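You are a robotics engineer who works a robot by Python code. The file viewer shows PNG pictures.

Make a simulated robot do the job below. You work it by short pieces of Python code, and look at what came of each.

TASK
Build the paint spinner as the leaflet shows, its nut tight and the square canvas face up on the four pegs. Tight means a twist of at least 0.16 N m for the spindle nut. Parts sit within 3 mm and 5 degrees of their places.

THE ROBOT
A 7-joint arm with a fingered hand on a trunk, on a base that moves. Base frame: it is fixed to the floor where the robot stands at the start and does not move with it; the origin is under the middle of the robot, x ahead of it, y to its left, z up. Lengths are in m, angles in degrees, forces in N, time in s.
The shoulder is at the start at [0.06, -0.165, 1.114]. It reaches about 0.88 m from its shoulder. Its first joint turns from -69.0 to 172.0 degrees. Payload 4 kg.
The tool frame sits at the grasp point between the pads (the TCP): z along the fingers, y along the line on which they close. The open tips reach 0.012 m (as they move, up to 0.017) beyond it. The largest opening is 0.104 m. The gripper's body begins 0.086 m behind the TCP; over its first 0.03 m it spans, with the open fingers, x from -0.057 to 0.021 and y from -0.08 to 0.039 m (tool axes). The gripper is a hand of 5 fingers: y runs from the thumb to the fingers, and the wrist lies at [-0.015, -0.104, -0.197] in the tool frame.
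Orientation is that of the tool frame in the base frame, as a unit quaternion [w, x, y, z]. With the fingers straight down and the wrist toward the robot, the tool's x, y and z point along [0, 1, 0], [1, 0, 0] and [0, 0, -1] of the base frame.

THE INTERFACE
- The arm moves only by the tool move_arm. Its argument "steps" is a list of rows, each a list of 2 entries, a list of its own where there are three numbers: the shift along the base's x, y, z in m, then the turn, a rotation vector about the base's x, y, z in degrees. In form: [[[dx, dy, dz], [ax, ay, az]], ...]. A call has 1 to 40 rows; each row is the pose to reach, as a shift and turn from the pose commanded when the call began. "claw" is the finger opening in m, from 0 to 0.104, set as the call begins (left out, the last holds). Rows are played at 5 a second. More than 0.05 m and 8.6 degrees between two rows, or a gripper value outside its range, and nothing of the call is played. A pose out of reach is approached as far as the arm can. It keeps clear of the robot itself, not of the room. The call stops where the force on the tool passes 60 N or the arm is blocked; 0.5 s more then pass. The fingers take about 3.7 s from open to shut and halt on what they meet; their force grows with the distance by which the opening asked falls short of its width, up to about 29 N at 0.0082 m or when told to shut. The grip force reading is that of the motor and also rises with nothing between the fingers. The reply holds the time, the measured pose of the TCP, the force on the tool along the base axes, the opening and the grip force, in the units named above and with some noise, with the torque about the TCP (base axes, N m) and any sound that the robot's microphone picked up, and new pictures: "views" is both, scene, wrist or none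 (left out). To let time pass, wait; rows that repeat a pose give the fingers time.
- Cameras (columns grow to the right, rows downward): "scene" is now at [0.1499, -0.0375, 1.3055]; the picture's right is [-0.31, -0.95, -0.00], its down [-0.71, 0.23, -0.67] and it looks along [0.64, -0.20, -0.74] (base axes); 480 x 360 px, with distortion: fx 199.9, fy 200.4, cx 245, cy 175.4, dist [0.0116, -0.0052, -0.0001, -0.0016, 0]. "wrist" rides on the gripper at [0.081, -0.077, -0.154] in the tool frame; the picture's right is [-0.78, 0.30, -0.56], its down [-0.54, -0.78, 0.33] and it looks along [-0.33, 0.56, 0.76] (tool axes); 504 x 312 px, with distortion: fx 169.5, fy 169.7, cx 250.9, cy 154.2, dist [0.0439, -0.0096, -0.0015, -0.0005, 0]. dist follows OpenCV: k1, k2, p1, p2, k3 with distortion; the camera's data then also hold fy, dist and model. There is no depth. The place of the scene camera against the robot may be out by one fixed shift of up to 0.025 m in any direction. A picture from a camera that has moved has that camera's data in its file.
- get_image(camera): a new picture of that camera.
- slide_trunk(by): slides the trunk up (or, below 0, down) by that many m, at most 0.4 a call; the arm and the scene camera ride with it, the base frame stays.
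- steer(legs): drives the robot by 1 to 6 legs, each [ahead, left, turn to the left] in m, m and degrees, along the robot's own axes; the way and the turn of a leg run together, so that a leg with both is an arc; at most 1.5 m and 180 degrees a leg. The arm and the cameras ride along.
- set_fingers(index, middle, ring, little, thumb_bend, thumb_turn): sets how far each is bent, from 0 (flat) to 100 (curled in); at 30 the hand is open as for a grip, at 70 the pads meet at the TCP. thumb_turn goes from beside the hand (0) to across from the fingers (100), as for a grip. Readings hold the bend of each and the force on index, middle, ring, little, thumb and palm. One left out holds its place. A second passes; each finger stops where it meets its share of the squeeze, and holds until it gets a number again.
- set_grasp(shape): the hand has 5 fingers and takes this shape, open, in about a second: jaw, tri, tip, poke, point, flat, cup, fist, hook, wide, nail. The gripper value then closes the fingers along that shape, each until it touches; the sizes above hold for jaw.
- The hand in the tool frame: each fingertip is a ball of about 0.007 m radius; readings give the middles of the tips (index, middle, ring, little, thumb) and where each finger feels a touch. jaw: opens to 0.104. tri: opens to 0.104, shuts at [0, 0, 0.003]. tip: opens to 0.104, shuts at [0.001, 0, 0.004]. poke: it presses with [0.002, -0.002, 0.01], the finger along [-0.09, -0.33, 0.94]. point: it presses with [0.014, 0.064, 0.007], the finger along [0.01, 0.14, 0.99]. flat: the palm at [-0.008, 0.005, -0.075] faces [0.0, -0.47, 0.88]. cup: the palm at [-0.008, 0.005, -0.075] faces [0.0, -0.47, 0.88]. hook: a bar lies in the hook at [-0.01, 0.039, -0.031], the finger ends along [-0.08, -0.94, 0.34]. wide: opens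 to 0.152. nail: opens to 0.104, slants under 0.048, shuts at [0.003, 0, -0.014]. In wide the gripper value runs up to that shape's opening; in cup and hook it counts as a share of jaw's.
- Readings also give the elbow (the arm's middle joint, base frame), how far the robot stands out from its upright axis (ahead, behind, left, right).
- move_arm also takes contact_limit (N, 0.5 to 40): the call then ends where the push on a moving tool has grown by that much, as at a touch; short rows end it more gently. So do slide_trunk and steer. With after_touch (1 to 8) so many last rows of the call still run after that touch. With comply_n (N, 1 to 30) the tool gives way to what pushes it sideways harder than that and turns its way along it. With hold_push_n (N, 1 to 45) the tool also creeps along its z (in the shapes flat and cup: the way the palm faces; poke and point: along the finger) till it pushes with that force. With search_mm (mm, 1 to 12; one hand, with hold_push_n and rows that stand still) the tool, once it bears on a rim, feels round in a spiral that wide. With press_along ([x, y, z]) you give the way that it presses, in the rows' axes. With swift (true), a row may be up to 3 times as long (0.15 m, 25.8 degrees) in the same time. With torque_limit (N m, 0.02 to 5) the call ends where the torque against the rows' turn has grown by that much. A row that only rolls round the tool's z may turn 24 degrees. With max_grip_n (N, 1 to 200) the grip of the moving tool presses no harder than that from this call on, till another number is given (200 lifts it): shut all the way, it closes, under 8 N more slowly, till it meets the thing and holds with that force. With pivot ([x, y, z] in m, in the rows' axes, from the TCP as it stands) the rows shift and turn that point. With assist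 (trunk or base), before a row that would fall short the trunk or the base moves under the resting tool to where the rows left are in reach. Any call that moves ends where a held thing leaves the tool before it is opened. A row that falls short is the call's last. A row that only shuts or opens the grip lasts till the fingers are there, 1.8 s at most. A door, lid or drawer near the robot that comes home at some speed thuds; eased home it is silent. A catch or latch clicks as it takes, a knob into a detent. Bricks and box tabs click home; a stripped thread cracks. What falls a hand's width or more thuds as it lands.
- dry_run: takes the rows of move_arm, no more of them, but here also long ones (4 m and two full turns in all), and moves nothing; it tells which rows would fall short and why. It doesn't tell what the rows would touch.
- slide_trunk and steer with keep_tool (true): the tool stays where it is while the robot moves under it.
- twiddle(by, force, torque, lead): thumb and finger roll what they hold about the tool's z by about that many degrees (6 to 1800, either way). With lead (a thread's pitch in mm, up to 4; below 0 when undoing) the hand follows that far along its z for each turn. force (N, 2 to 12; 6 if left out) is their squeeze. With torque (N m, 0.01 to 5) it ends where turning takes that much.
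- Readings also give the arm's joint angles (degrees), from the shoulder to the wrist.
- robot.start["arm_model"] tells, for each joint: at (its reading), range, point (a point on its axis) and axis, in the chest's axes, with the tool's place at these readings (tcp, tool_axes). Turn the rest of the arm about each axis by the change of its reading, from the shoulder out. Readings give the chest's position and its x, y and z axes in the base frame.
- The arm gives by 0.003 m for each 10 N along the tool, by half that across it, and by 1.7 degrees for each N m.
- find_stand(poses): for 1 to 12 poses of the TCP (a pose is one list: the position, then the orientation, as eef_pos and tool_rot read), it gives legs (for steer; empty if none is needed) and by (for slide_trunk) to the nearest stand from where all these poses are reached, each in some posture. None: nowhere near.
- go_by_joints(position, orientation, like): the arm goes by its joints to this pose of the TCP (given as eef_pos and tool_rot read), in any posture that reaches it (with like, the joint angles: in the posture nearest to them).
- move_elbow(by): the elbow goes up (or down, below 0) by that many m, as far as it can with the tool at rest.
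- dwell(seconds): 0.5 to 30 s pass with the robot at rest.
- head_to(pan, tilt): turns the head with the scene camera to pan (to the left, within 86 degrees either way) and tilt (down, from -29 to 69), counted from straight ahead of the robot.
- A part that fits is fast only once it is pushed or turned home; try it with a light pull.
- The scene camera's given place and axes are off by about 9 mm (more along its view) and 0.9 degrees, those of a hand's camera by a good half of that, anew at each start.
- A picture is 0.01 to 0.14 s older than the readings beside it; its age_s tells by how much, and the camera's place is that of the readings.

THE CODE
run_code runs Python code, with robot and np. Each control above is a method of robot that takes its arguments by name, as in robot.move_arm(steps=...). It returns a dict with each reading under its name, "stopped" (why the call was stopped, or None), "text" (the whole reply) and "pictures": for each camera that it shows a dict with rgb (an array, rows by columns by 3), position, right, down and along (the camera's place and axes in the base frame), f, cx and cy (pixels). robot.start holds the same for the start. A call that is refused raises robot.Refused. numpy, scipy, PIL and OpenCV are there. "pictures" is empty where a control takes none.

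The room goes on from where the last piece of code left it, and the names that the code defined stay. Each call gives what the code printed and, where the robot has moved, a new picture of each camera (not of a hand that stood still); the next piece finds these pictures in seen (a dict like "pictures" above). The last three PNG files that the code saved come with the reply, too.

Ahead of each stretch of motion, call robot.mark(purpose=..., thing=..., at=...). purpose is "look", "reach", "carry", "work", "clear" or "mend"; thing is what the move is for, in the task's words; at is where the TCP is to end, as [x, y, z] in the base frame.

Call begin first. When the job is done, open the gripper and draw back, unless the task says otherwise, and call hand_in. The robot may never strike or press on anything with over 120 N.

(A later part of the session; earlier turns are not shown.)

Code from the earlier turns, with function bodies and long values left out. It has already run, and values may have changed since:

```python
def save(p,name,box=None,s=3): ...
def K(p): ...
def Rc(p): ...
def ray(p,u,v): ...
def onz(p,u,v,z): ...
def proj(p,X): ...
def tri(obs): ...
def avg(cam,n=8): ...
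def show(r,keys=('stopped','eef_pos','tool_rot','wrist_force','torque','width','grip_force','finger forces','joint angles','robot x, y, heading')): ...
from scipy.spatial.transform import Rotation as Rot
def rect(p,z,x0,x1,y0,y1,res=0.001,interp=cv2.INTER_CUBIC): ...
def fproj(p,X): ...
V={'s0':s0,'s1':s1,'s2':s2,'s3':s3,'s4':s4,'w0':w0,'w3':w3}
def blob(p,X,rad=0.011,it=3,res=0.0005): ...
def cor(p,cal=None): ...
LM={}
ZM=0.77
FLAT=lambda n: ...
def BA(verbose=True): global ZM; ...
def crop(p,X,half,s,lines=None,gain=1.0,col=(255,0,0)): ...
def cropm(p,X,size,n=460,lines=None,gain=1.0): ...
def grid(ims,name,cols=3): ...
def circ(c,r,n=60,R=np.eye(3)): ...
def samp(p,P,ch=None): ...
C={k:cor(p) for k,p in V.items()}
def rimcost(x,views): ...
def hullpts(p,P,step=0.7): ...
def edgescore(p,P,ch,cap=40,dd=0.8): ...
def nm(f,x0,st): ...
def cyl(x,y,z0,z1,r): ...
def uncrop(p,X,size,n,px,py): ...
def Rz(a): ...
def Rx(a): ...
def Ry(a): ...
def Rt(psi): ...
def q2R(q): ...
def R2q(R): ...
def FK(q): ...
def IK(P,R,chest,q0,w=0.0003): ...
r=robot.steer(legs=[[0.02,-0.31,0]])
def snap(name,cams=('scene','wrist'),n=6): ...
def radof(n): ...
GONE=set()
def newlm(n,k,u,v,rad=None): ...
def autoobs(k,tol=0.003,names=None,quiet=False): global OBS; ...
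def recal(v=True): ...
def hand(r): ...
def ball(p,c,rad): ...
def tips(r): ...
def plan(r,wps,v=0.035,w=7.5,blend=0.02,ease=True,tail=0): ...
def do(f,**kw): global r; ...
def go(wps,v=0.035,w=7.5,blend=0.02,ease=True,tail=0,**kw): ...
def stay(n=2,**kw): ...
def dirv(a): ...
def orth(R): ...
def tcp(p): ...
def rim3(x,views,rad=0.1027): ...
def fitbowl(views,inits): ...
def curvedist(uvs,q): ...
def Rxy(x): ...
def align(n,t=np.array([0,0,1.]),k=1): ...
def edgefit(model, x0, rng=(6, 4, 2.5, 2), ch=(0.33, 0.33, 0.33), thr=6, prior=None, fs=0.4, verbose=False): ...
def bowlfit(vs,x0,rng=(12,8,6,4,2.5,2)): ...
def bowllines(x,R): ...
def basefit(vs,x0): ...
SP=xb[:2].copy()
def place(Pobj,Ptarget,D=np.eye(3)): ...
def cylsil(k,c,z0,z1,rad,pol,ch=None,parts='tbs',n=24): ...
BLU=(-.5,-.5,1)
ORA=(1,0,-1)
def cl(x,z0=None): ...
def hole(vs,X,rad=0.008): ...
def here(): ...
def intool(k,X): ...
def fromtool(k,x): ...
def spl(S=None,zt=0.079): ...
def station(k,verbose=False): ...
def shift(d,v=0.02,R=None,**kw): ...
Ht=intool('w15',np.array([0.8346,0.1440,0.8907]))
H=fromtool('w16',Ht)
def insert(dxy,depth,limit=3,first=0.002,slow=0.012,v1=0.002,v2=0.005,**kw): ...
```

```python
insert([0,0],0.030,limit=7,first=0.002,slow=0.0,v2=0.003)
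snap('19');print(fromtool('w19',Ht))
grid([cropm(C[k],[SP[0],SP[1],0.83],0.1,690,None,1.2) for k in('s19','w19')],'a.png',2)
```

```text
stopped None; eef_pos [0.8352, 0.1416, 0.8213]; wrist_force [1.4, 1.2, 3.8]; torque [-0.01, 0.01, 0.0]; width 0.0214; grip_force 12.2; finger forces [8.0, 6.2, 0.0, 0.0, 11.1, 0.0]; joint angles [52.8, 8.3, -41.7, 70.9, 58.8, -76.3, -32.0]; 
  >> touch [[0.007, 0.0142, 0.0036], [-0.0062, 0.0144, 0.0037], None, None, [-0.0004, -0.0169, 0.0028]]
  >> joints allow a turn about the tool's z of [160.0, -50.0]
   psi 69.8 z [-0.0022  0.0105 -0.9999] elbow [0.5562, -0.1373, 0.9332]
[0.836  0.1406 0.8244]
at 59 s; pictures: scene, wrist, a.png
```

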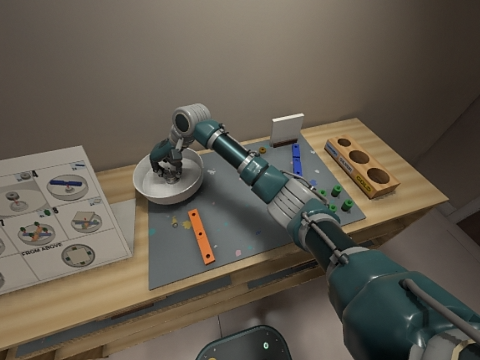

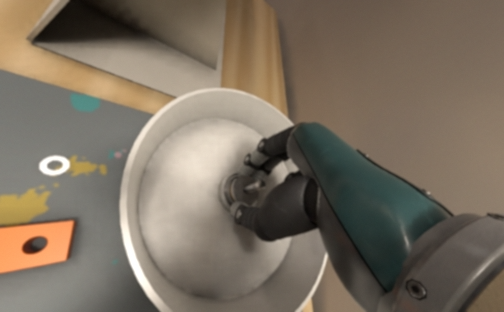

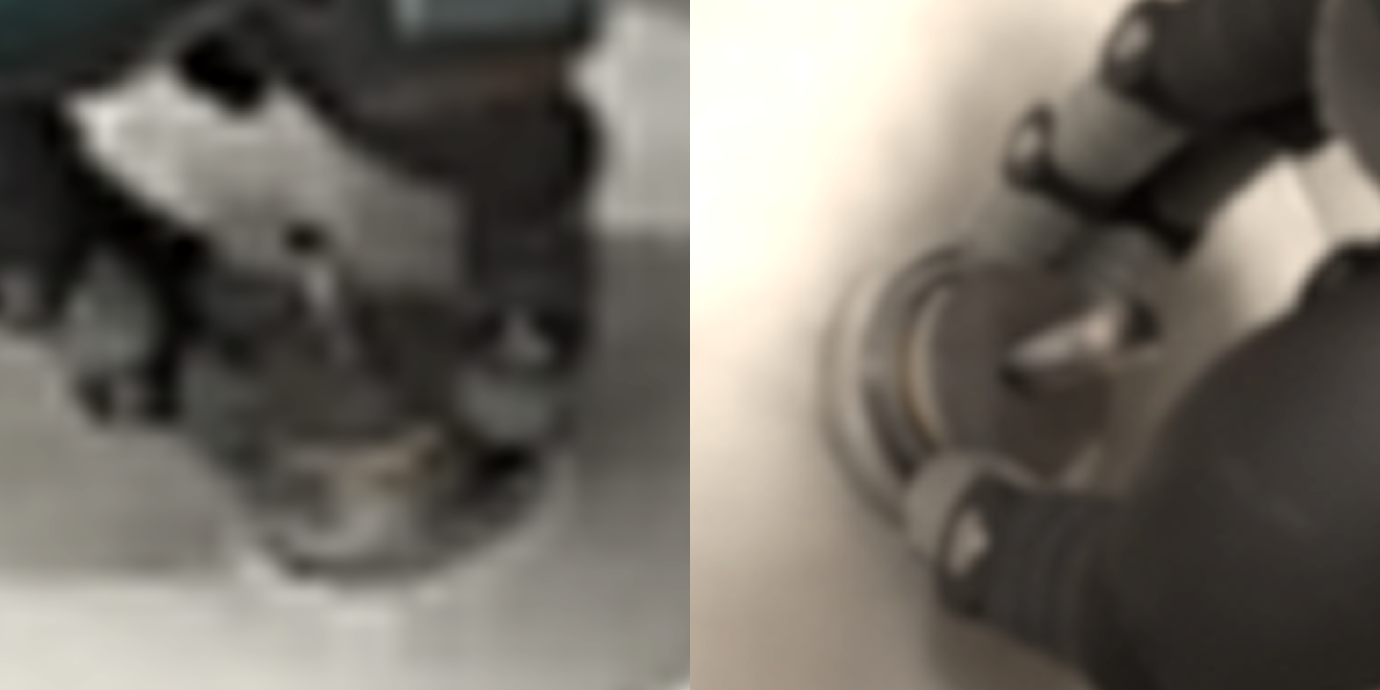

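```python
def boxsil(k,c,R,dim,pol,ch=None,step=0.002,skip=None):
    # silhouette edges of a box
    cp=R.T@(C[k]['position']-c);h=np.array(dim)/2;out=[];ex=() if ch is None else (ch,)
    for ax in range(3):
        a,b=[i for i in range(3) if i!=ax]
        for sa in(1,-1):
            for sb in(1,-1):
                if (cp[a]*sa>h[a])!=(cp[b]*sb>h[b]):
                    out.append((ax,a,b,sa,sb))
    return out
def boxmodel(k,edges,c,R,dim,pol,ch,ns,skip=0):
    h=np.array(dim)/2;out=[]
    for ax,a,b,sa,sb in edges:
        segs=[np.linspace(-0.85,0.85,ns[ax])] if not(skip and ax==0) else [np.linspace(-0.95,-skip,ns[0]//2),np.linspace(skip,0.95,ns[0]//2)]
        for t in segs:
            Pp=np.zeros((len(t),3));Pp[:,ax]=t*h[ax];Pp[:,a]=sa*h[a];Pp[:,b]=sb*h[b]
            Pi=np.zeros((len(t),3));Pi[:,ax]=t*h[ax]
            out.append((k,c+Pp@R.T,c+Pi@R.T,pol,ch))
    return out
def boxlines(c,R,dim):
    h=np.array(dim)/2;q=np.array([[1,1],[1,-1],[-1,-1],[-1,1],[1,1]])
    L=[c+(np.c_[q,s*np.ones(5)]*h)@R.T for s in(1,-1)]
    return L+[np.array([L[0][i],L[1][i]]) for i in range(4)]
def fitbar_mat(vs,x0,ch):
    x0=np.array(x0,float)
    def pr(x): return np.array([x[0],x[1],ZM+x[5]/2]),Rz(x[2]*1000),x[3:6]
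    E={k:boxsil(k,*pr(x0),1) for k in vs}
    x=edgefit(lambda x:sum([boxmodel(k,E[k],*pr(x),1,ch,(40,8,4),0.25) for k in vs],[]),x0,(3,2,1.5),verbose=True);print(x);return pr(x)
print({n:LM[n] for n in LM if n[1]=='h' and n[0]!='w'})
cb=(LM['bh1']+LM['bh3'])/2
BB=fitbar_mat(['s1','s5','w5','s13','s15','w0','w9'],[cb[0],cb[1],-0.0218,0.165,0.024,0.014],BLU)
OB=fitbar_mat(['s1','s5','s4','w3','s13','w9','w10','w11'],[LM['oh2'][0],LM['oh2'][1],0.0094,0.165,0.024,0.014],ORA)
cs=[tri([(C['s5'],a[0]/3,a[1]/3),(C['w5'],b[0]/3,b[1]/3),(C['s4'],c[0]/3,c[1]/3),(C['s1'],240+d[0]/6,135+d[1]/6)]) for a,b,c,d in (((503,390),(737,21),(732,309),(974,92)),((603,357),(847,139),(793,290),(1216,134)))];print(cs)
grid([cropm(C[k],B[0],0.2,460,boxlines(*B),1.2) for B,ks in ((BB,('s5','w5','s13')),(OB,('s5','w9','w11'))) for k in ks],'a.png',3)
```

```text
{'bh1': array([ 0.8762, -0.3188,  0.7884]), 'bh3': array([ 0.7547, -0.2702,  0.7875]), 'oh1': array([0.6938, 0.0944, 0.787 ]), 'oh2': array([0.6283, 0.0837, 0.7873]), 'oh3': array([0.5635, 0.073 , 0.787 ])}
n 692 inl 535 med 0.14
[ 0.8188 -0.2961 -0.0218  0.1482  0.0234  0.0179]
n 760 inl 460 med 0.4
[0.6289 0.0842 0.0093 0.1599 0.0246 0.0152]
[(array([ 0.9218, -0.2341,  0.8933]), [array([-0.4, -0.4]), array([-1.2,  1.7]), array([-0.1, -0.4]), array([ 0.4, -0.3])]), (array([ 0.9244, -0.3516,  0.893 ]), [array([-0.6, -0.5]), array([-1.1,  1.5]), array([-0. , -0.7]), array([0. , 0.3])])]
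at 59 s; pictures: a.png
```

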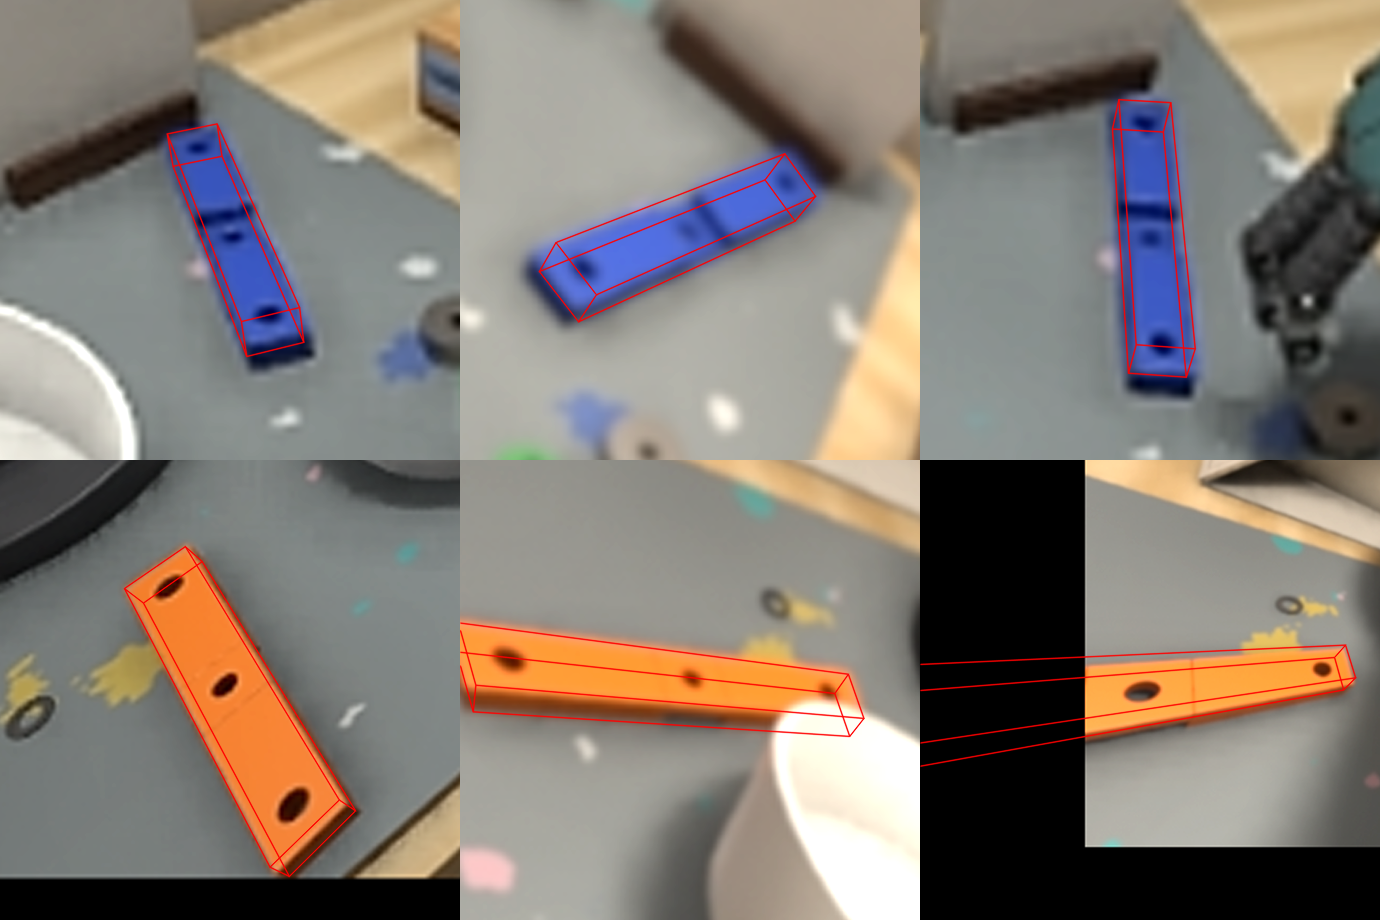

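```python
P,R=here()
robot.mark(purpose="clear",thing="spacer",at=(P+[0,0,0.06]).tolist())
stay(1,claw=0.044)
d=LM['bh1']-LM['bh3'];ab=np.degrees(np.arctan2(d[1],d[0]));print(ab)
G=np.r_[cb[:2],ZM+0.0105]+dirv(ab)*0.0245
robot.mark(purpose="reach",thing="blue bar",at=G.tolist())
wp=[(P+[0,0,0.065],None),([0.82,-0.05,0.885],Rt(ab+90)),(G+[-0.003,0.0,0.065],None),(G+[0,0,0.028],None)]
print(robot.dry_run(steps=plan(r,wp+[(G,None)]))['text'])
go(wp,tail=1)
snap('20')
print(hole(['s20','w20'],LM['bh3'],0.009),LM['bh3'])
print(blob(C['w20'],np.r_[cb[:2],ZM+0.007],0.008)[3],cb)
grid([cropm(C[k],np.r_[cb[:2],0.8],0.2,690,boxlines(np.r_[cb[:2],ZM+0.007],Rz(ab),[0.16,0.025,0.014])[:1],1.2) for k in('s20','w20')],'a.png',2)
print(tcp(V['w20'])[0],G)
```

```text
stopped None; eef_pos [0.8356, 0.1416, 0.8214]; wrist_force [0.2, -0.2, -0.9]; torque [-0.02, -0.04, 0.01]; width 0.0426; grip_force 0.0; finger forces [0.0, 0.0, 0.0, 0.1, 0.0, 0.1]; joint angles [52.9, 8.2, -41.7, 70.7, 58.8, -76.4, -32.0]; 
  >> mean force [0.04, -0.06, 0.33]
  >> joints allow a turn about the tool's z of [160.0, -50.0]
   psi 69.8 z [-0.0045  0.0089 -1.    ] elbow [0.5599, -0.1385, 0.9351]
-21.787982495537253
every row is in reach
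fingertips at the last pose, as now bent (base frame): [[0.84, -0.273, 0.776], [0.856, -0.28, 0.776], [0.858, -0.319, 0.836], [0.868, -0.324, 0.843], [0.826, -0.331, 0.777]]
stopped None; eef_pos [0.8356, -0.3014, 0.8095]; wrist_force [-0.3, 0.3, 0.2]; torque [0.03, 0.03, 0.02]; width 0.0423; grip_force 0.0; finger forces [0.0, 0.0, 0.0, 0.0, 0.1, 0.1]; joint angles [53.3, 40.2, -22.7, 47.6, 78.3, -90.7, -78.7]; 
  >> joints allow a turn about the tool's z of [210.0, -20.0]
   psi 68.2 z [-0.0023 -0.0016 -1.    ] elbow [0.4997, -0.316, 0.9823]
(array([ 0.755 , -0.2705,  0.7862]), [array([0., 0.]), array([ 0.1, -0. ])]) [ 0.7547 -0.2702  0.7875]
[ 0.8172 -0.2957  0.7802] [ 0.8155 -0.2945  0.788 ]
[ 0.8346 -0.302   0.8086] [ 0.8382 -0.3036  0.7837]
at 66 s; pictures: scene, wrist, a.png
```

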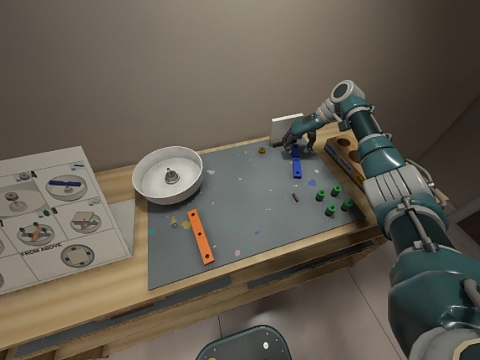

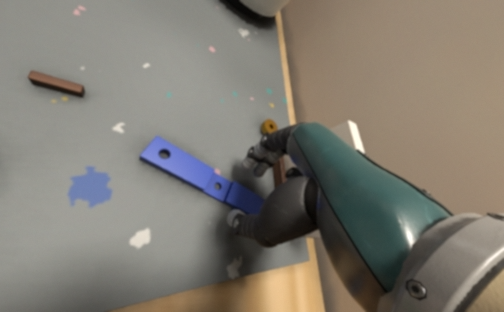

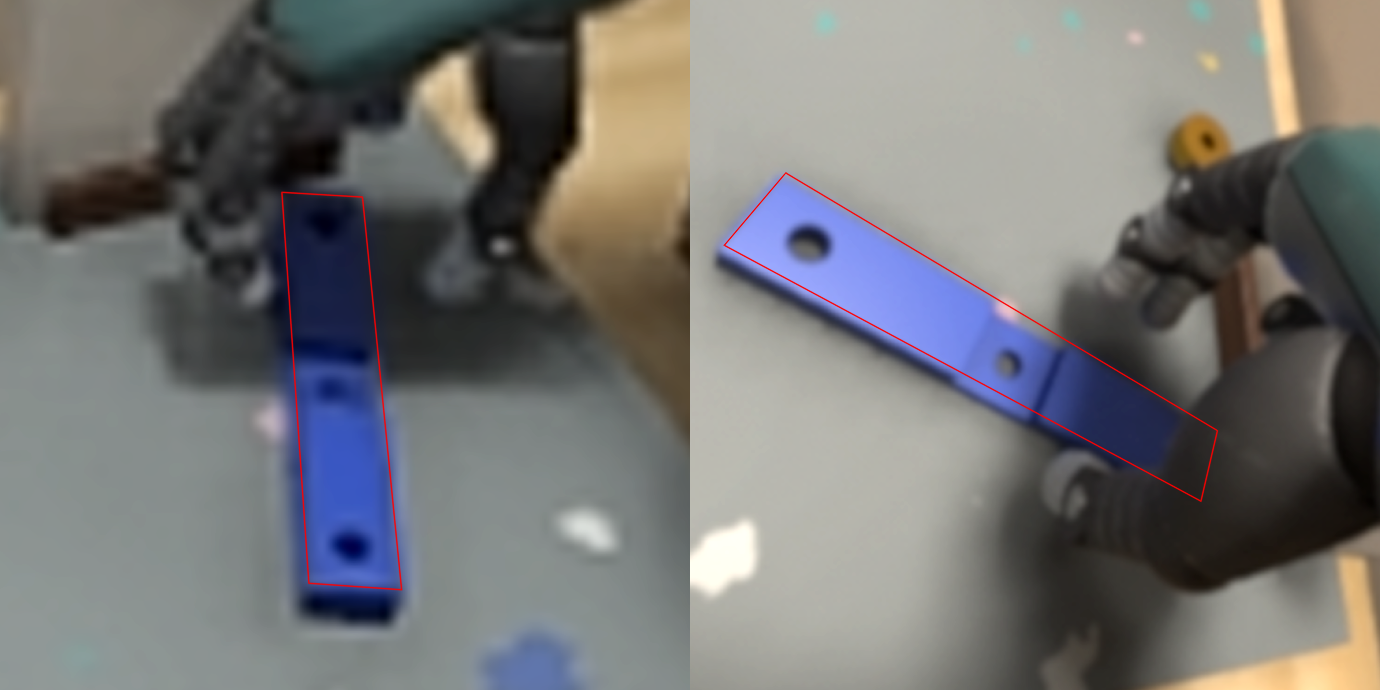

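```python
autoobs('w20');autoobs('s20',names=[n for n in LM if FLAT(n)])
GONE|={'bh1','bh3'}
here()
go([(G+[0,-0.0003,0.0003],Rt(ab+90))],v=0.012)
stay(2,claw=0.0,max_grip_n=22);print(r['fingertips'])
snap('21');print(tcp(V['w21'])[0])
grid([cropm(C[k],np.r_[cb[:2],0.79],0.2,690,boxlines(np.r_[cb[:2],ZM+0.007],Rz(ab),[0.16,0.025,0.014])[:1],1.2) for k in('s21','w21')],'a.png',2)
```

```text
w20 ['bh3', 'white2', 'white3', 'spot2', 'yell1', 'teal5']
s20 ['blue1', 'pink', 'pink2', 'teal1', 'teal2', 'white2', 'white3', 'teal3', 'spot1', 'spot2', 'yell1', 'teal5']
stopped None; eef_pos [0.8424, -0.3057, 0.7841]; wrist_force [0.4, -0.7, -0.7]; torque [-0.01, 0.02, 0.02]; width 0.0423; grip_force 0.0; finger forces [0.0, 0.0, 0.0, 0.0, 0.1, 0.0]; joint angles [54.5, 38.1, -23.1, 40.9, 77.5, -88.5, -83.6]; 
  >> joints allow a turn about the tool's z of [210.0, -10.0]
   psi 68.3 z [ 0.0031  0.0055 -1.    ] elbow [0.5098, -0.3037, 0.9838]
stopped None; eef_pos [0.8424, -0.3055, 0.7838]; wrist_force [0.7, 0.7, 0.4]; torque [0.01, 0.01, 0.02]; width 0.0187; grip_force 22.0; finger forces [11.4, 10.8, 0.0, 0.1, 22.0, 0.1]; joint angles [54.5, 38.1, -23.2, 40.9, 77.5, -88.5, -83.5]; 
  >> mean force [0.19, 0.14, -0.01]
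  >> touch [[0.0091, 0.0134, 0.0042], [-0.0091, 0.0131, 0.0036], None, None, [0.0003, -0.013, 0.0032]]
  >> joints allow a turn about the tool's z of [210.0, -10.0]
   psi 68.3 z [ 0.0031  0.0055 -1.    ] elbow [0.5098, -0.3037, 0.9838]
[[0.009, 0.0171, 0.0038], [-0.0097, 0.0169, 0.0038], [-0.0255, -0.007, -0.0624], [-0.0359, -0.0073, -0.0679], [-0.0002, -0.0177, 0.0027]]
[ 0.842  -0.3046  0.7842]
at 69 s; pictures: scene, wrist, a.png
```

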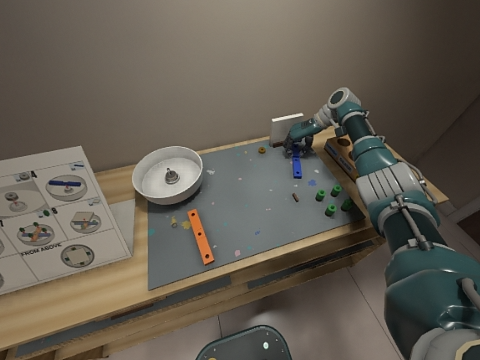

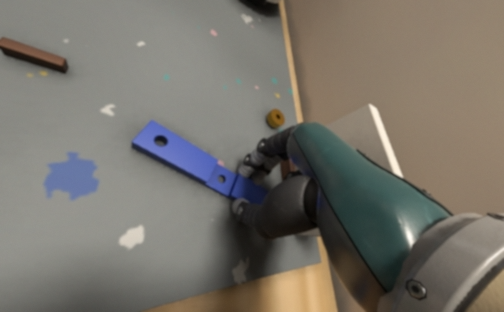

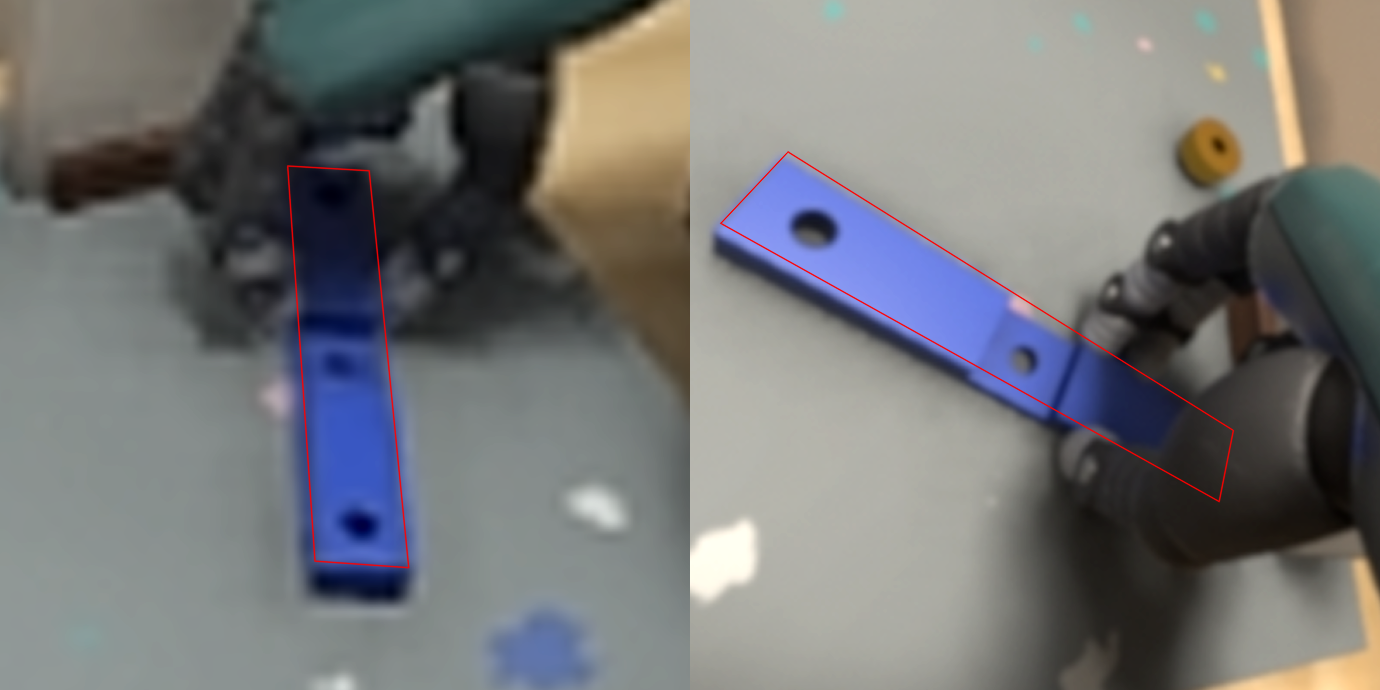

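```python
autoobs('w21');recal()
def seg(a,b,n): return np.linspace(np.array(a,float),np.array(b,float),n)
def barmodel(k,c,R,blue=True,W=0.025,L=0.08,rh=0.0048,rc=0.0042,hx=0.066,dn=0.007,xmin=0.016,both=False):
    # c: centre of top face; R: x toward the free end
    out=[];T=lambda P:c+np.atleast_2d(P)@R.T;ch=(0,0,1) if blue else (1,0,0)
    for sg in ((1,-1) if both else (1,)):
        for s in(1,-1): out.append((k,T(seg([sg*xmin,s*W/2,0],[sg*(L-0.004),s*W/2,0],30)),T(seg([sg*xmin,0,0],[sg*(L-0.004),0,0],30)),1,ch))
        out.append((k,T(seg([sg*L,-0.009,0],[sg*L,0.009,0],12)),T([0,0,0]),1,ch))
        out.append((k,T(circ([sg*hx,0,0],rh,24)),T([sg*hx,0,0]),-1,ch))
    zc=-dn if blue else 0
    if rc: out.append((k,T(circ([0,0,zc],rc,24)),T([0,0,zc]),-1,ch))
    return out
def mlines(ms): return [m[1] for m in ms]
for k in ('w20','w21'):
    x=edgefit(lambda x:barmodel(k,np.r_[x[:2],ZM+0.014],Rz(x[2]*1000),True,*x[3:]),[0.8165,-0.2955,(ab+180)/1000,0.025,0.08,0.0048,0.0042,0.066],(3,2,1.5),verbose=True);print(x)
BD=dict(W=x[3],L=x[4],rh=x[5],rc=x[6],hx=x[7])
Bt=intool('w21',np.r_[x[:2],ZM+0.014]);BR=tcp(V['w21'])[1].T@Rz(x[2]*1000);print(Bt,BR)
grid([cropm(C['w21'],np.r_[x[:2],ZM+0.014]+dirv(ab+180)*0.03,0.14,900,mlines(barmodel('w21',np.r_[x[:2],ZM+0.014],Rz(x[2]*1000),True,**BD)))],'b.png',1)
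```

```text
w21 ['white2', 'white3', 'spot2', 'yell1', 'teal5']
rms 0.2068694697184837 ZM 0.7737892372328827 0.004277986525788785
{'scene': array([ 0.0013, -0.0028, -0.0005, -0.0045,  0.0004,  0.0131,  0.0006, -0.011 , -0.004 ]), 'wrist': array([ 0.007 , -0.0041,  0.0027, -0.0077,  0.0064, -0.001 ])}
sd [0.0005 0.0011 0.0006 0.0007 0.0007 0.0005 0.0004 0.0004 0.0044 0.0024 0.0015 0.0033 0.0007 0.0007 0.0005]
  res w5 yell1 [-0.2959  0.7234]
  res w6 oh2 [-0.7164 -0.0819]
  res w9 oh3 [0.7282 0.8096]
n 120 inl 118 med 0.12
[ 0.8163 -0.2961  0.1583  0.026   0.0816  0.005   0.0043  0.0661]
n 120 inl 117 med 0.12
[ 0.817  -0.2962  0.1587  0.0263  0.0817  0.005   0.0042  0.0663]
[ 0.0264 -0.0014 -0.0036] [[ 1.     -0.0079 -0.0016]
 [-0.0079 -1.      0.005 ]
 [-0.0017 -0.005  -1.    ]]
at 69 s; pictures: b.png
```

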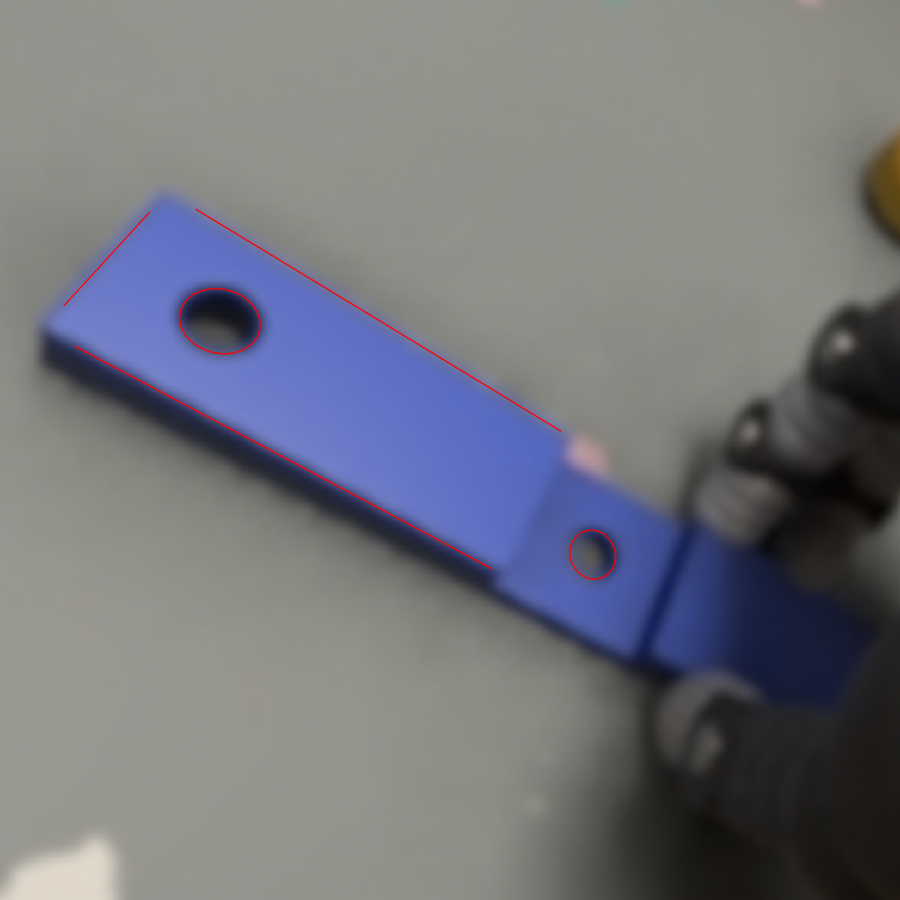

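```python
SP=np.array([0.8353,0.1417])
def toolfor(c,Rbar,Bt,BR):
    R=Rbar@BR.T; return np.array(c)-R@Bt,R
Pf,Rf=toolfor([SP[0],SP[1],ZM+0.051+0.014],Rz(91.8),Bt,BR)
robot.mark(purpose="carry",thing="blue bar",at=Pf.tolist())
P,R=here()
wp=[(P+[-0.005,0,0.05],None),([0.81,-0.2,0.895],Rt(45)),([0.83,0.06,0.895],Rf),(Pf+[0,0,0.042],Rf)]
print(robot.dry_run(steps=plan(r,wp+[(Pf,None)]))['text'])
go(wp,tail=2)
snap('22')
def barinhand(k,Bt,BR,blue,free=True):
    P,R=tcp(V[k]);c=P+R@Bt;Rb=R@BR
    def pr(x): return c+x[:3],Rot.from_rotvec(x[3:]*10).as_matrix()@Rb
    x=edgefit(lambda x:barmodel(k,*pr(x),blue,**BD),np.zeros(6),(4,2,1.5),verbose=True,prior=lambda x:np.r_[x[2]/0.001,(x[3:]@Rb[:,0])/0.002])
    c,Rb=pr(x);print('delta',x[:3],np.degrees(x[3:]*10),'c',c,'axis',Rb[:,0],'n',Rb[:,2]);return c,Rb
c,Rb=barinhand('w22',Bt,BR,True);print(station('w22',True))
grid([cropm(C[k],[SP[0],SP[1],0.85],0.26,690,mlines(barmodel(k,c,Rb,True,**BD)),1.2) for k in('s22','w22')],'a.png',2)
```

```text
every row is in reach
fingertips at the last pose, as now bent (base frame): [[0.853, 0.124, 0.831], [0.853, 0.106, 0.831], [0.83, 0.09, 0.898], [0.83, 0.079, 0.903], [0.818, 0.114, 0.832]]
stopped None; eef_pos [0.8362, 0.1134, 0.8762]; wrist_force [-1.1, 0.4, -1.4]; torque [0.0, 0.02, 0.01]; width 0.0184; grip_force 22.2; finger forces [11.2, 10.2, 0.1, 0.0, 21.2, 0.0]; joint angles [55.7, 10.0, -52.0, 90.2, 21.1, -93.0, 49.7]; 
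  >> mean force [0.44, -0.23, -0.77]
  >> touch [[0.0094, 0.0132, 0.0043], [-0.0089, 0.0129, 0.004], None, None, [-0.0007, -0.0133, 0.0029]]
  >> joints allow a turn about the tool's z of [110.0, -130.0]
   psi 1.5 z [ 0.0057  0.0001 -1.    ] elbow [0.5647, -0.1469, 0.9492]
n 85 inl 69 med 0.14
delta [-0.0012 -0.0008 -0.    ] [-1.9503 11.311  -0.8056] c [0.8325 0.1411 0.8803] axis [-0.0204  0.9994 -0.0273] n [0.1965 0.0308 0.98  ]
n 99 inl 99 med 0.12
[0.8338 0.1422 0.8511]
at 73 s; pictures: scene, wrist, a.png
```

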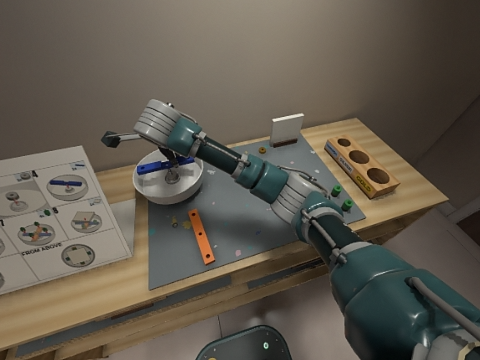

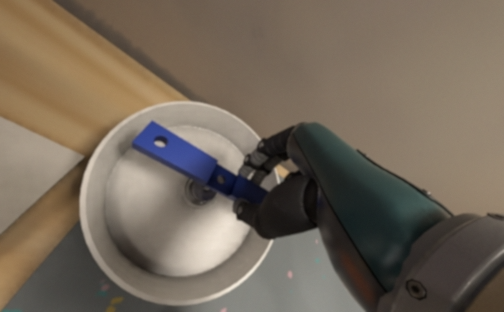

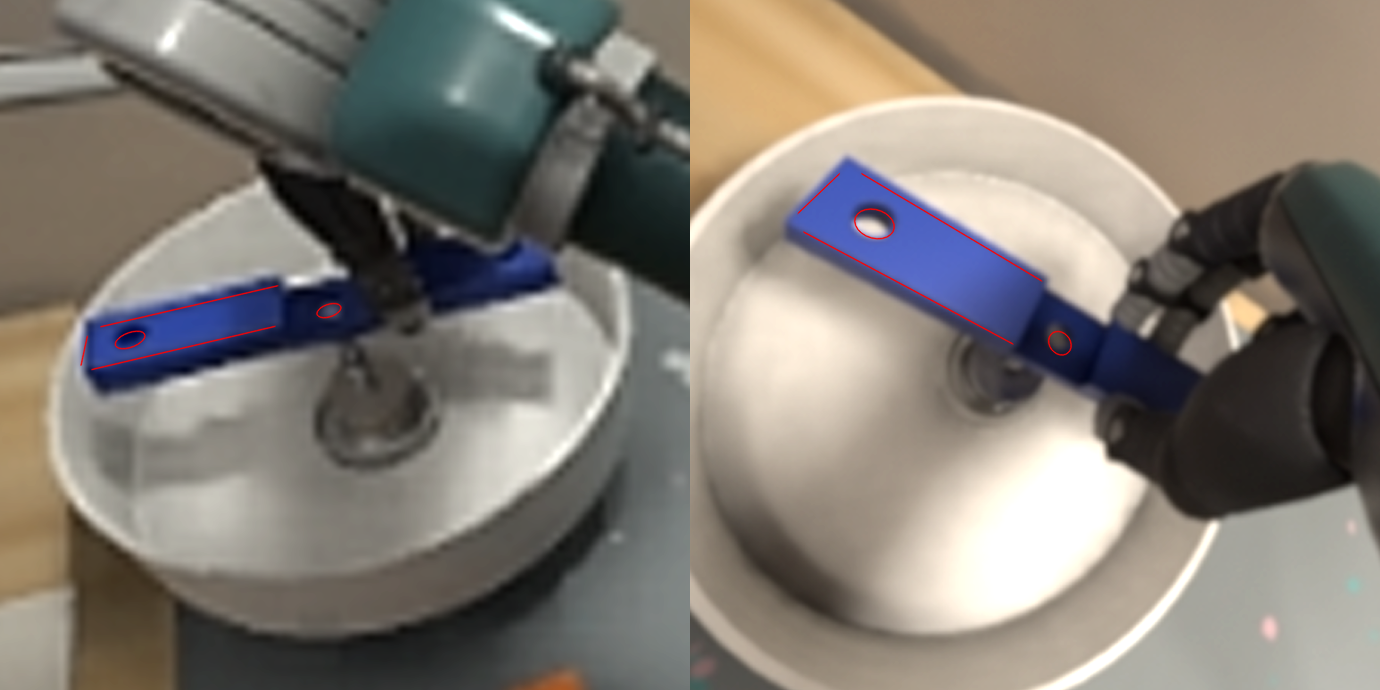

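```python
def barmodel(k,c,R,blue=True,W=0.026,L=0.0817,rh=0.005,rc=0.0042,hx=0.0662,dn=0.007,xmin=0.016,both=False):
    out=[];T=lambda P:c+np.atleast_2d(P)@R.T;ch=(-0.8,0,1) if blue else (1,0,-0.9)
    for sg in ((1,-1) if both else (1,)):
        for s in(1,-1): out.append((k,T(seg([sg*xmin,s*W/2,0],[sg*(L-0.004),s*W/2,0],30)),T(seg([sg*xmin,0,0],[sg*(L-0.004),0,0],30)),1,ch))
        out.append((k,T(seg([sg*L,-0.009,0],[sg*L,0.009,0],12)),T([0,0,0]),1,ch))
        out.append((k,T(circ([sg*hx,0,0],rh,24)),T([sg*hx,0,0]),-1,ch))
    zc=-dn if blue else 0
    if rc: out.append((k,T(circ([0,0,zc],rc,24)),T([0,0,zc]),-1,ch))
    return out
def barinhand(k,Bt,BR,blue,rng=(2,1.5,1)):
    P,R=tcp(V[k]);c=P+R@Bt;Rb=R@BR
    def pr(x): return c+x[:3],Rot.from_rotvec(x[3:]*10).as_matrix()@Rb
    x=edgefit(lambda x:barmodel(k,*pr(x),blue,**BD),np.zeros(6),rng,verbose=True,prior=lambda x:np.r_[np.ones(6)*x[2]/0.001,np.ones(20)*(x[3:]@Rb[:,0])/0.004])
    c,Rb=pr(x);print('delta',x[:3],np.degrees(x[3:]*10),'c',c,'axis',Rb[:,0],'n',Rb[:,2]);return c,Rb
c,Rb=barinhand('w21',Bt,BR,True)
c,Rb=barinhand('w22',Bt,BR,True)
P,R=tcp(V['w22']);print(P+R@Bt)
print(station('s22'),station('s20'),station('w19'),station('w18'))
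grid([cropm(C[k],[SP[0],SP[1]+0.02,0.87],0.16,690,boxlines(P+R@Bt-[0,0,0.007],R@BR,[0.163,0.026,0.014])+[circ(P+R@Bt-[0,0,0.007],0.0042)]+spl(),1.2) for k in('s22','w22')],'a.png',2)
```

```text
n 146 inl 146 med 0.12
delta [-0.0001 -0.0001  0.    ] [0.3435 1.061  0.4083] c [ 0.8169 -0.2963  0.7878] axis [-0.9342  0.3563  0.0194] n [ 0.0185 -0.0059  0.9998]
n 146 inl 139 med 0.24
delta [-0.0005  0.0003 -0.    ] [-2.0867  0.2089 -1.0999] c [0.8332 0.1422 0.8802] axis [-0.0128  0.9993 -0.0347] n [0.0042 0.0347 0.9994]
[0.8337 0.1419 0.8803]
[0.8352 0.1411 0.8511] [0.8353 0.1413 0.8505] [0.8363 0.1407 0.8517] [0.837  0.1415 0.8511]
at 73 s; pictures: a.png
```

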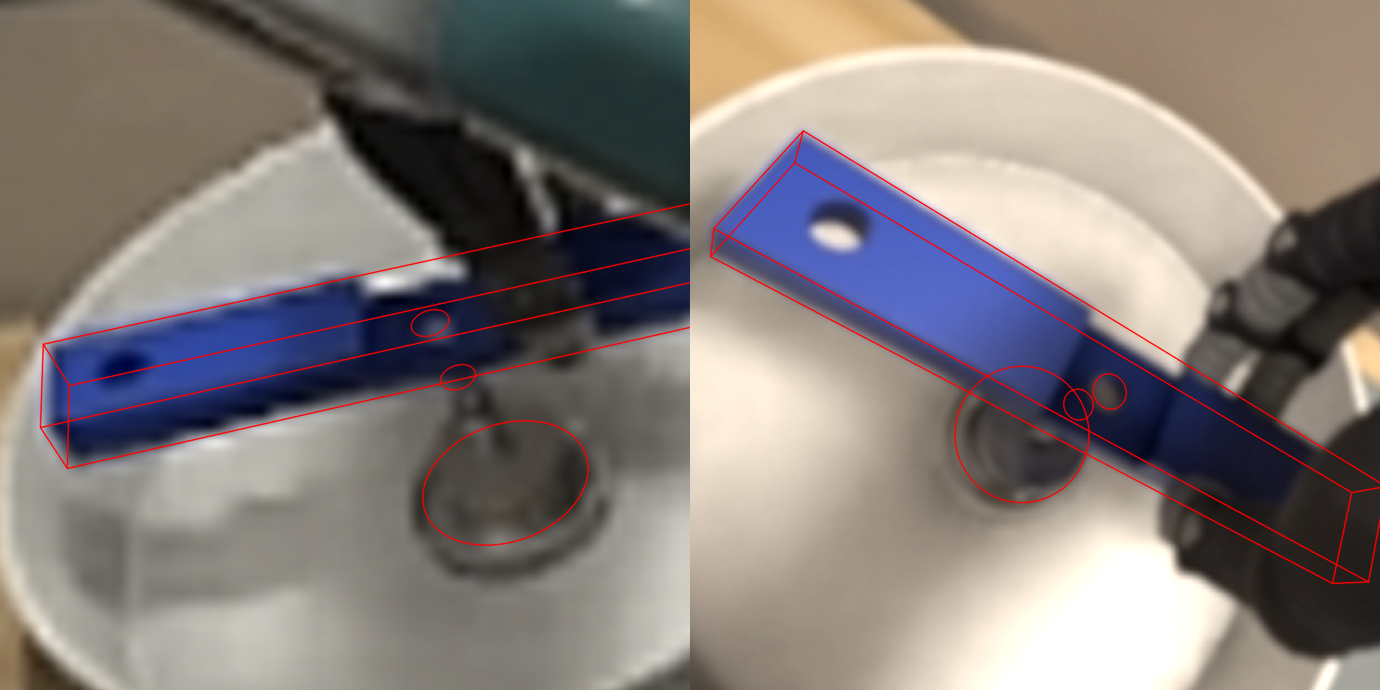

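```python
def inz(dxy,zs,limit,**kw):
    return do(robot.move_arm,steps=[[[dxy[0],dxy[1],-float(z)],[0,0,0]] for z in zs],contact_limit=limit,**kw)
inz([0.0005,0.0001],np.r_[0.004,0.008,0.011,np.arange(0.0125,0.02,0.0015),np.arange(0.022,0.0451,0.003)],3.5)
def chk(name,Bt):
    snap(name);k='w'+name;c=fromtool(k,Bt);b=station(k);print('obj',c,'bowl',b,'rel',c-b);return c-b
chk('23',Bt);c,Rb=barinhand('w23',Bt,BR,True)
grid([cropm(C[k],[SP[0],SP[1]+0.02,0.85],0.16,690,None,1.2) for k in('s23','w23')],'a.png',2)
```

```text
stopped stopped in row 8: the force on the tool changed by as much as was asked; the commanded pose now lies on the row's line, as far along as the tool got; eef_pos [0.8364, 0.1155, 0.863]; wrist_force [-1.0, -2.6, 2.0]; torque [0.05, -0.01, 0.03]; width 0.0183; grip_force 21.5; finger forces [11.5, 10.0, 0.0, 0.0, 22.6, 0.0]; joint angles [54.6, 10.0, -52.4, 89.4, 20.3, -91.3, 49.7]; 
  >> touch [[0.0087, 0.0125, 0.0042], [-0.009, 0.0133, 0.0047], None, None, [0.0005, -0.0127, 0.0034]]
  >> joints allow a turn about the tool's z of [50.0, -130.0]
  >> stopped in row 8 the force on the tool changed by as much as was asked; the commanded pose now lies on the row's line, as far along as the tool got
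   psi 1.5 z [ 0.0057  0.0001 -1.    ] elbow [0.5599, -0.1459, 0.9425]
obj [0.8351 0.1412 0.8668] bowl [0.8344 0.1407 0.8505] rel [0.0008 0.0004 0.0163]
n 146 inl 137 med 0.19
delta [-0.0001  0.0002 -0.    ] [ 0.294   0.2264 -0.3119] c [0.8351 0.1414 0.8667] axis [-0.0296  0.9995  0.0076] n [ 0.0039 -0.0075  1.    ]
at 75 s; pictures: scene, wrist, a.png
```

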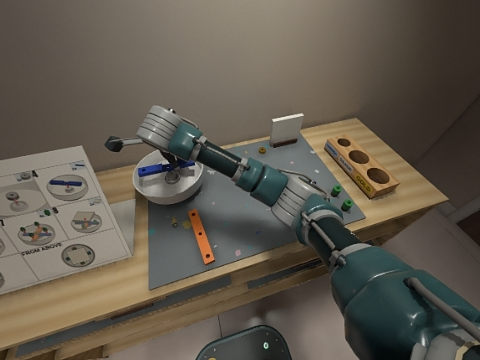

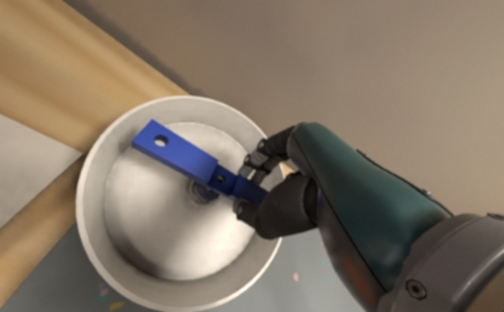

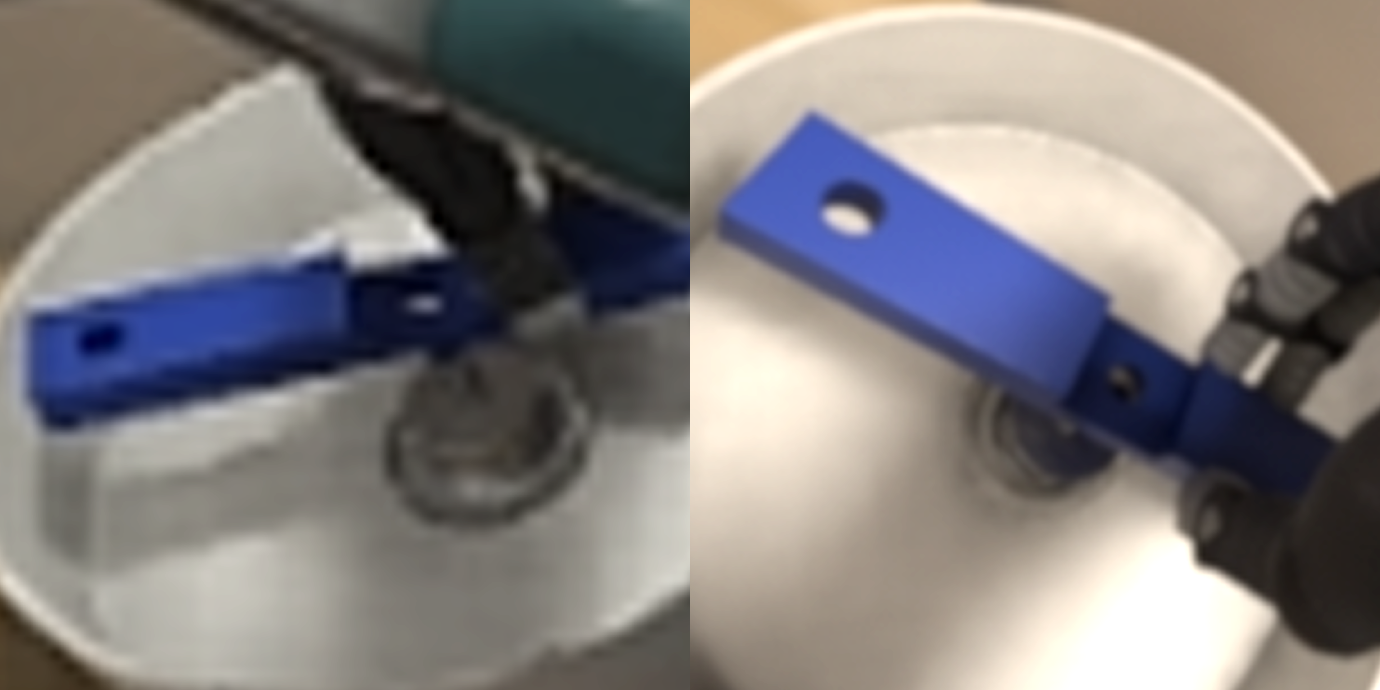

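```python
inz([-0.0004,-0.0008],np.r_[0.0,0.0015,0.003,0.005,np.arange(0.008,0.0301,0.003),0.0305],7)
chk('24',Bt);c,Rb=barinhand('w24',Bt,BR,True)
grid([cropm(C[k],[SP[0],SP[1]+0.02,0.84],0.16,690,None,1.2) for k in('s24','w24')],'a.png',2)
```

```text
stopped stopped in row 10: the force on the tool changed by as much as was asked; the commanded pose now lies on the row's line, as far along as the tool got; eef_pos [0.8372, 0.1142, 0.8487]; wrist_force [-1.5, -1.0, 3.6]; torque [0.07, 0.01, 0.02]; width 0.0183; grip_force 22.3; finger forces [12.4, 9.4, 0.1, 0.1, 23.0, 0.1]; joint angles [53.1, 10.4, -52.7, 89.2, 19.4, -89.7, 49.8]; 
  >> touch [[0.0086, 0.0122, 0.0041], [-0.0097, 0.0128, 0.0032], None, None, [0.0011, -0.0134, 0.003]]
  >> joints allow a turn about the tool's z of [50.0, -130.0]
  >> stopped in row 10 the force on the tool changed by as much as was asked; the commanded pose now lies on the row's line, as far along as the tool got
   psi 1.5 z [ 0.0084  0.0029 -1.    ] elbow [0.5563, -0.147, 0.9347]
obj [0.8344 0.1391 0.8529] bowl [0.8342 0.1399 0.8501] rel [ 0.0002 -0.0008  0.0028]
n 141 inl 124 med 0.13
delta [0.0013 0.0001 0.0002] [5.265  0.3201 0.1832] c [0.8358 0.1392 0.8531] axis [-0.0385  0.9947  0.0952] n [ 0.006  -0.0951  0.9955]
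at 78 s; pictures: scene, wrist, a.png
```

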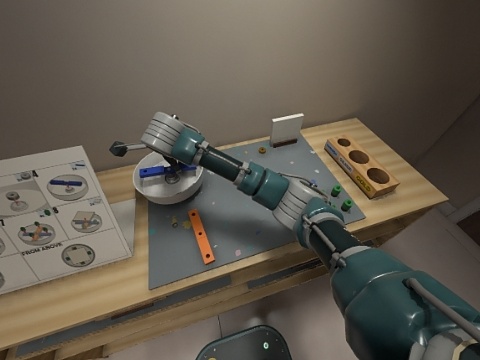

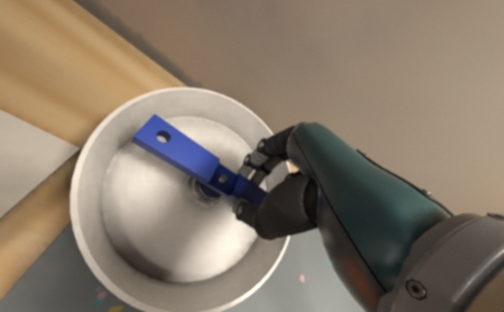

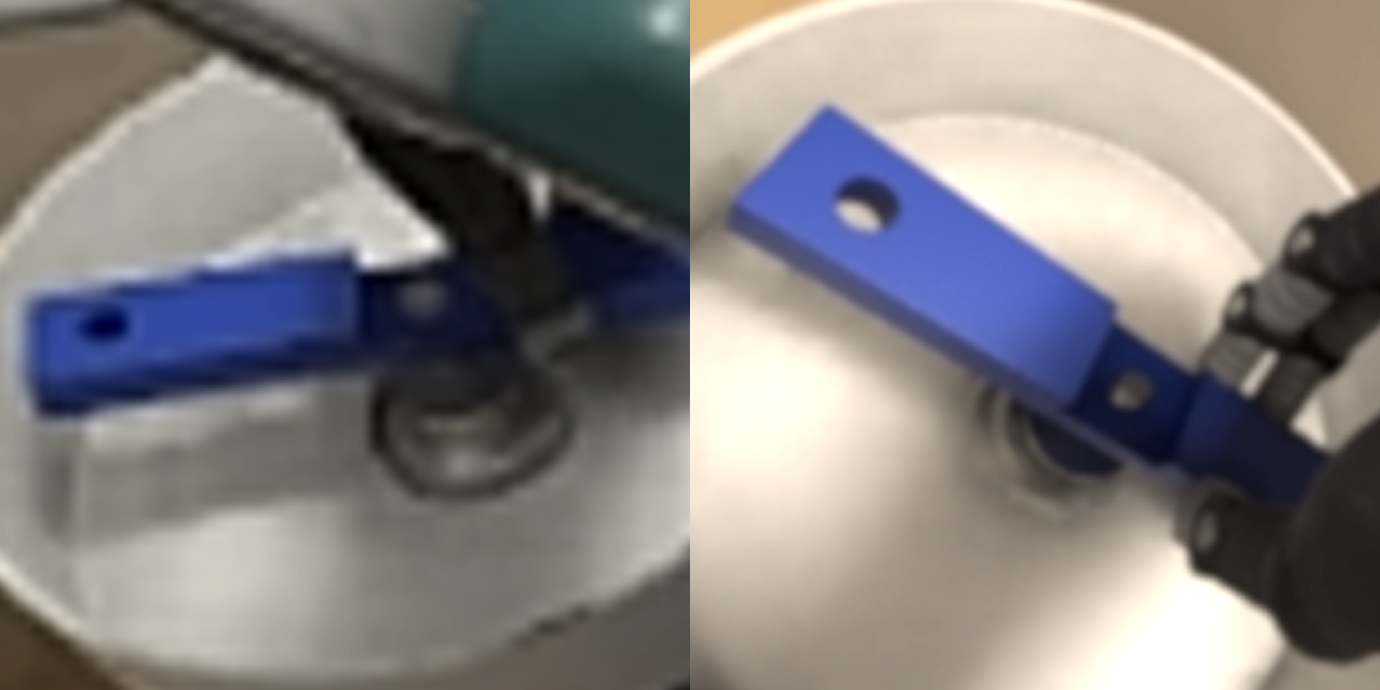

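```python
P,R=here()
do(robot.move_arm,steps=[[[-0.0002,0,0.0003],[-2,0,0]],[[-0.0004,0,0.0005],[-4,0,0]],[[-0.0004,0,0.0005],[-4,0,0]],[[-0.0004,0,0.0005],[-4,0,0]]],pivot=(c-[0,0,0.01]-P).tolist())
Bt2=intool('w24',c);BR2=tcp(V['w24'])[1].T@Rb
chk('25',Bt2);c,Rb=barinhand('w25',Bt2,BR2,True,(4,3,2,1.5))
grid([cropm(C[k],[SP[0],SP[1]+0.02,0.84],0.16,690,mlines(barmodel(k,c,Rb,True,**BD)),1.2) for k in('s25','w25')],'a.png',2)
```

```text
stopped None; eef_pos [0.837, 0.1155, 0.8518]; wrist_force [-0.2, 0.5, 2.3]; torque [0.05, 0.04, -0.02]; width 0.0181; grip_force 22.2; finger forces [12.1, 9.2, 0.0, 0.0, 22.2, 0.0]; joint angles [54.9, 8.9, -54.7, 87.7, 17.9, -92.6, 49.2]; 
  >> mean force [-1.17, 0.19, 2.41]
  >> touch [[0.0088, 0.0128, 0.0027], [-0.0089, 0.0131, 0.0038], None, None, [0.0002, -0.0132, 0.0029]]
  >> joints allow a turn about the tool's z of [50.0, -130.0]
   psi 1.2 z [ 0.0064 -0.0706 -0.9975] elbow [0.5606, -0.1406, 0.9398]
obj [0.835  0.1416 0.8548] bowl [0.8336 0.142  0.8521] rel [ 0.0013 -0.0004  0.0026]
n 139 inl 114 med 0.24
delta [-0.0002  0.0002  0.0001] [-0.2164  0.1685 -0.7303] c [0.8348 0.1418 0.8548] axis [-0.0221  0.9996  0.0195] n [ 0.0055 -0.0194  0.9998]
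at 79 s; pictures: scene, wrist, a.png
```

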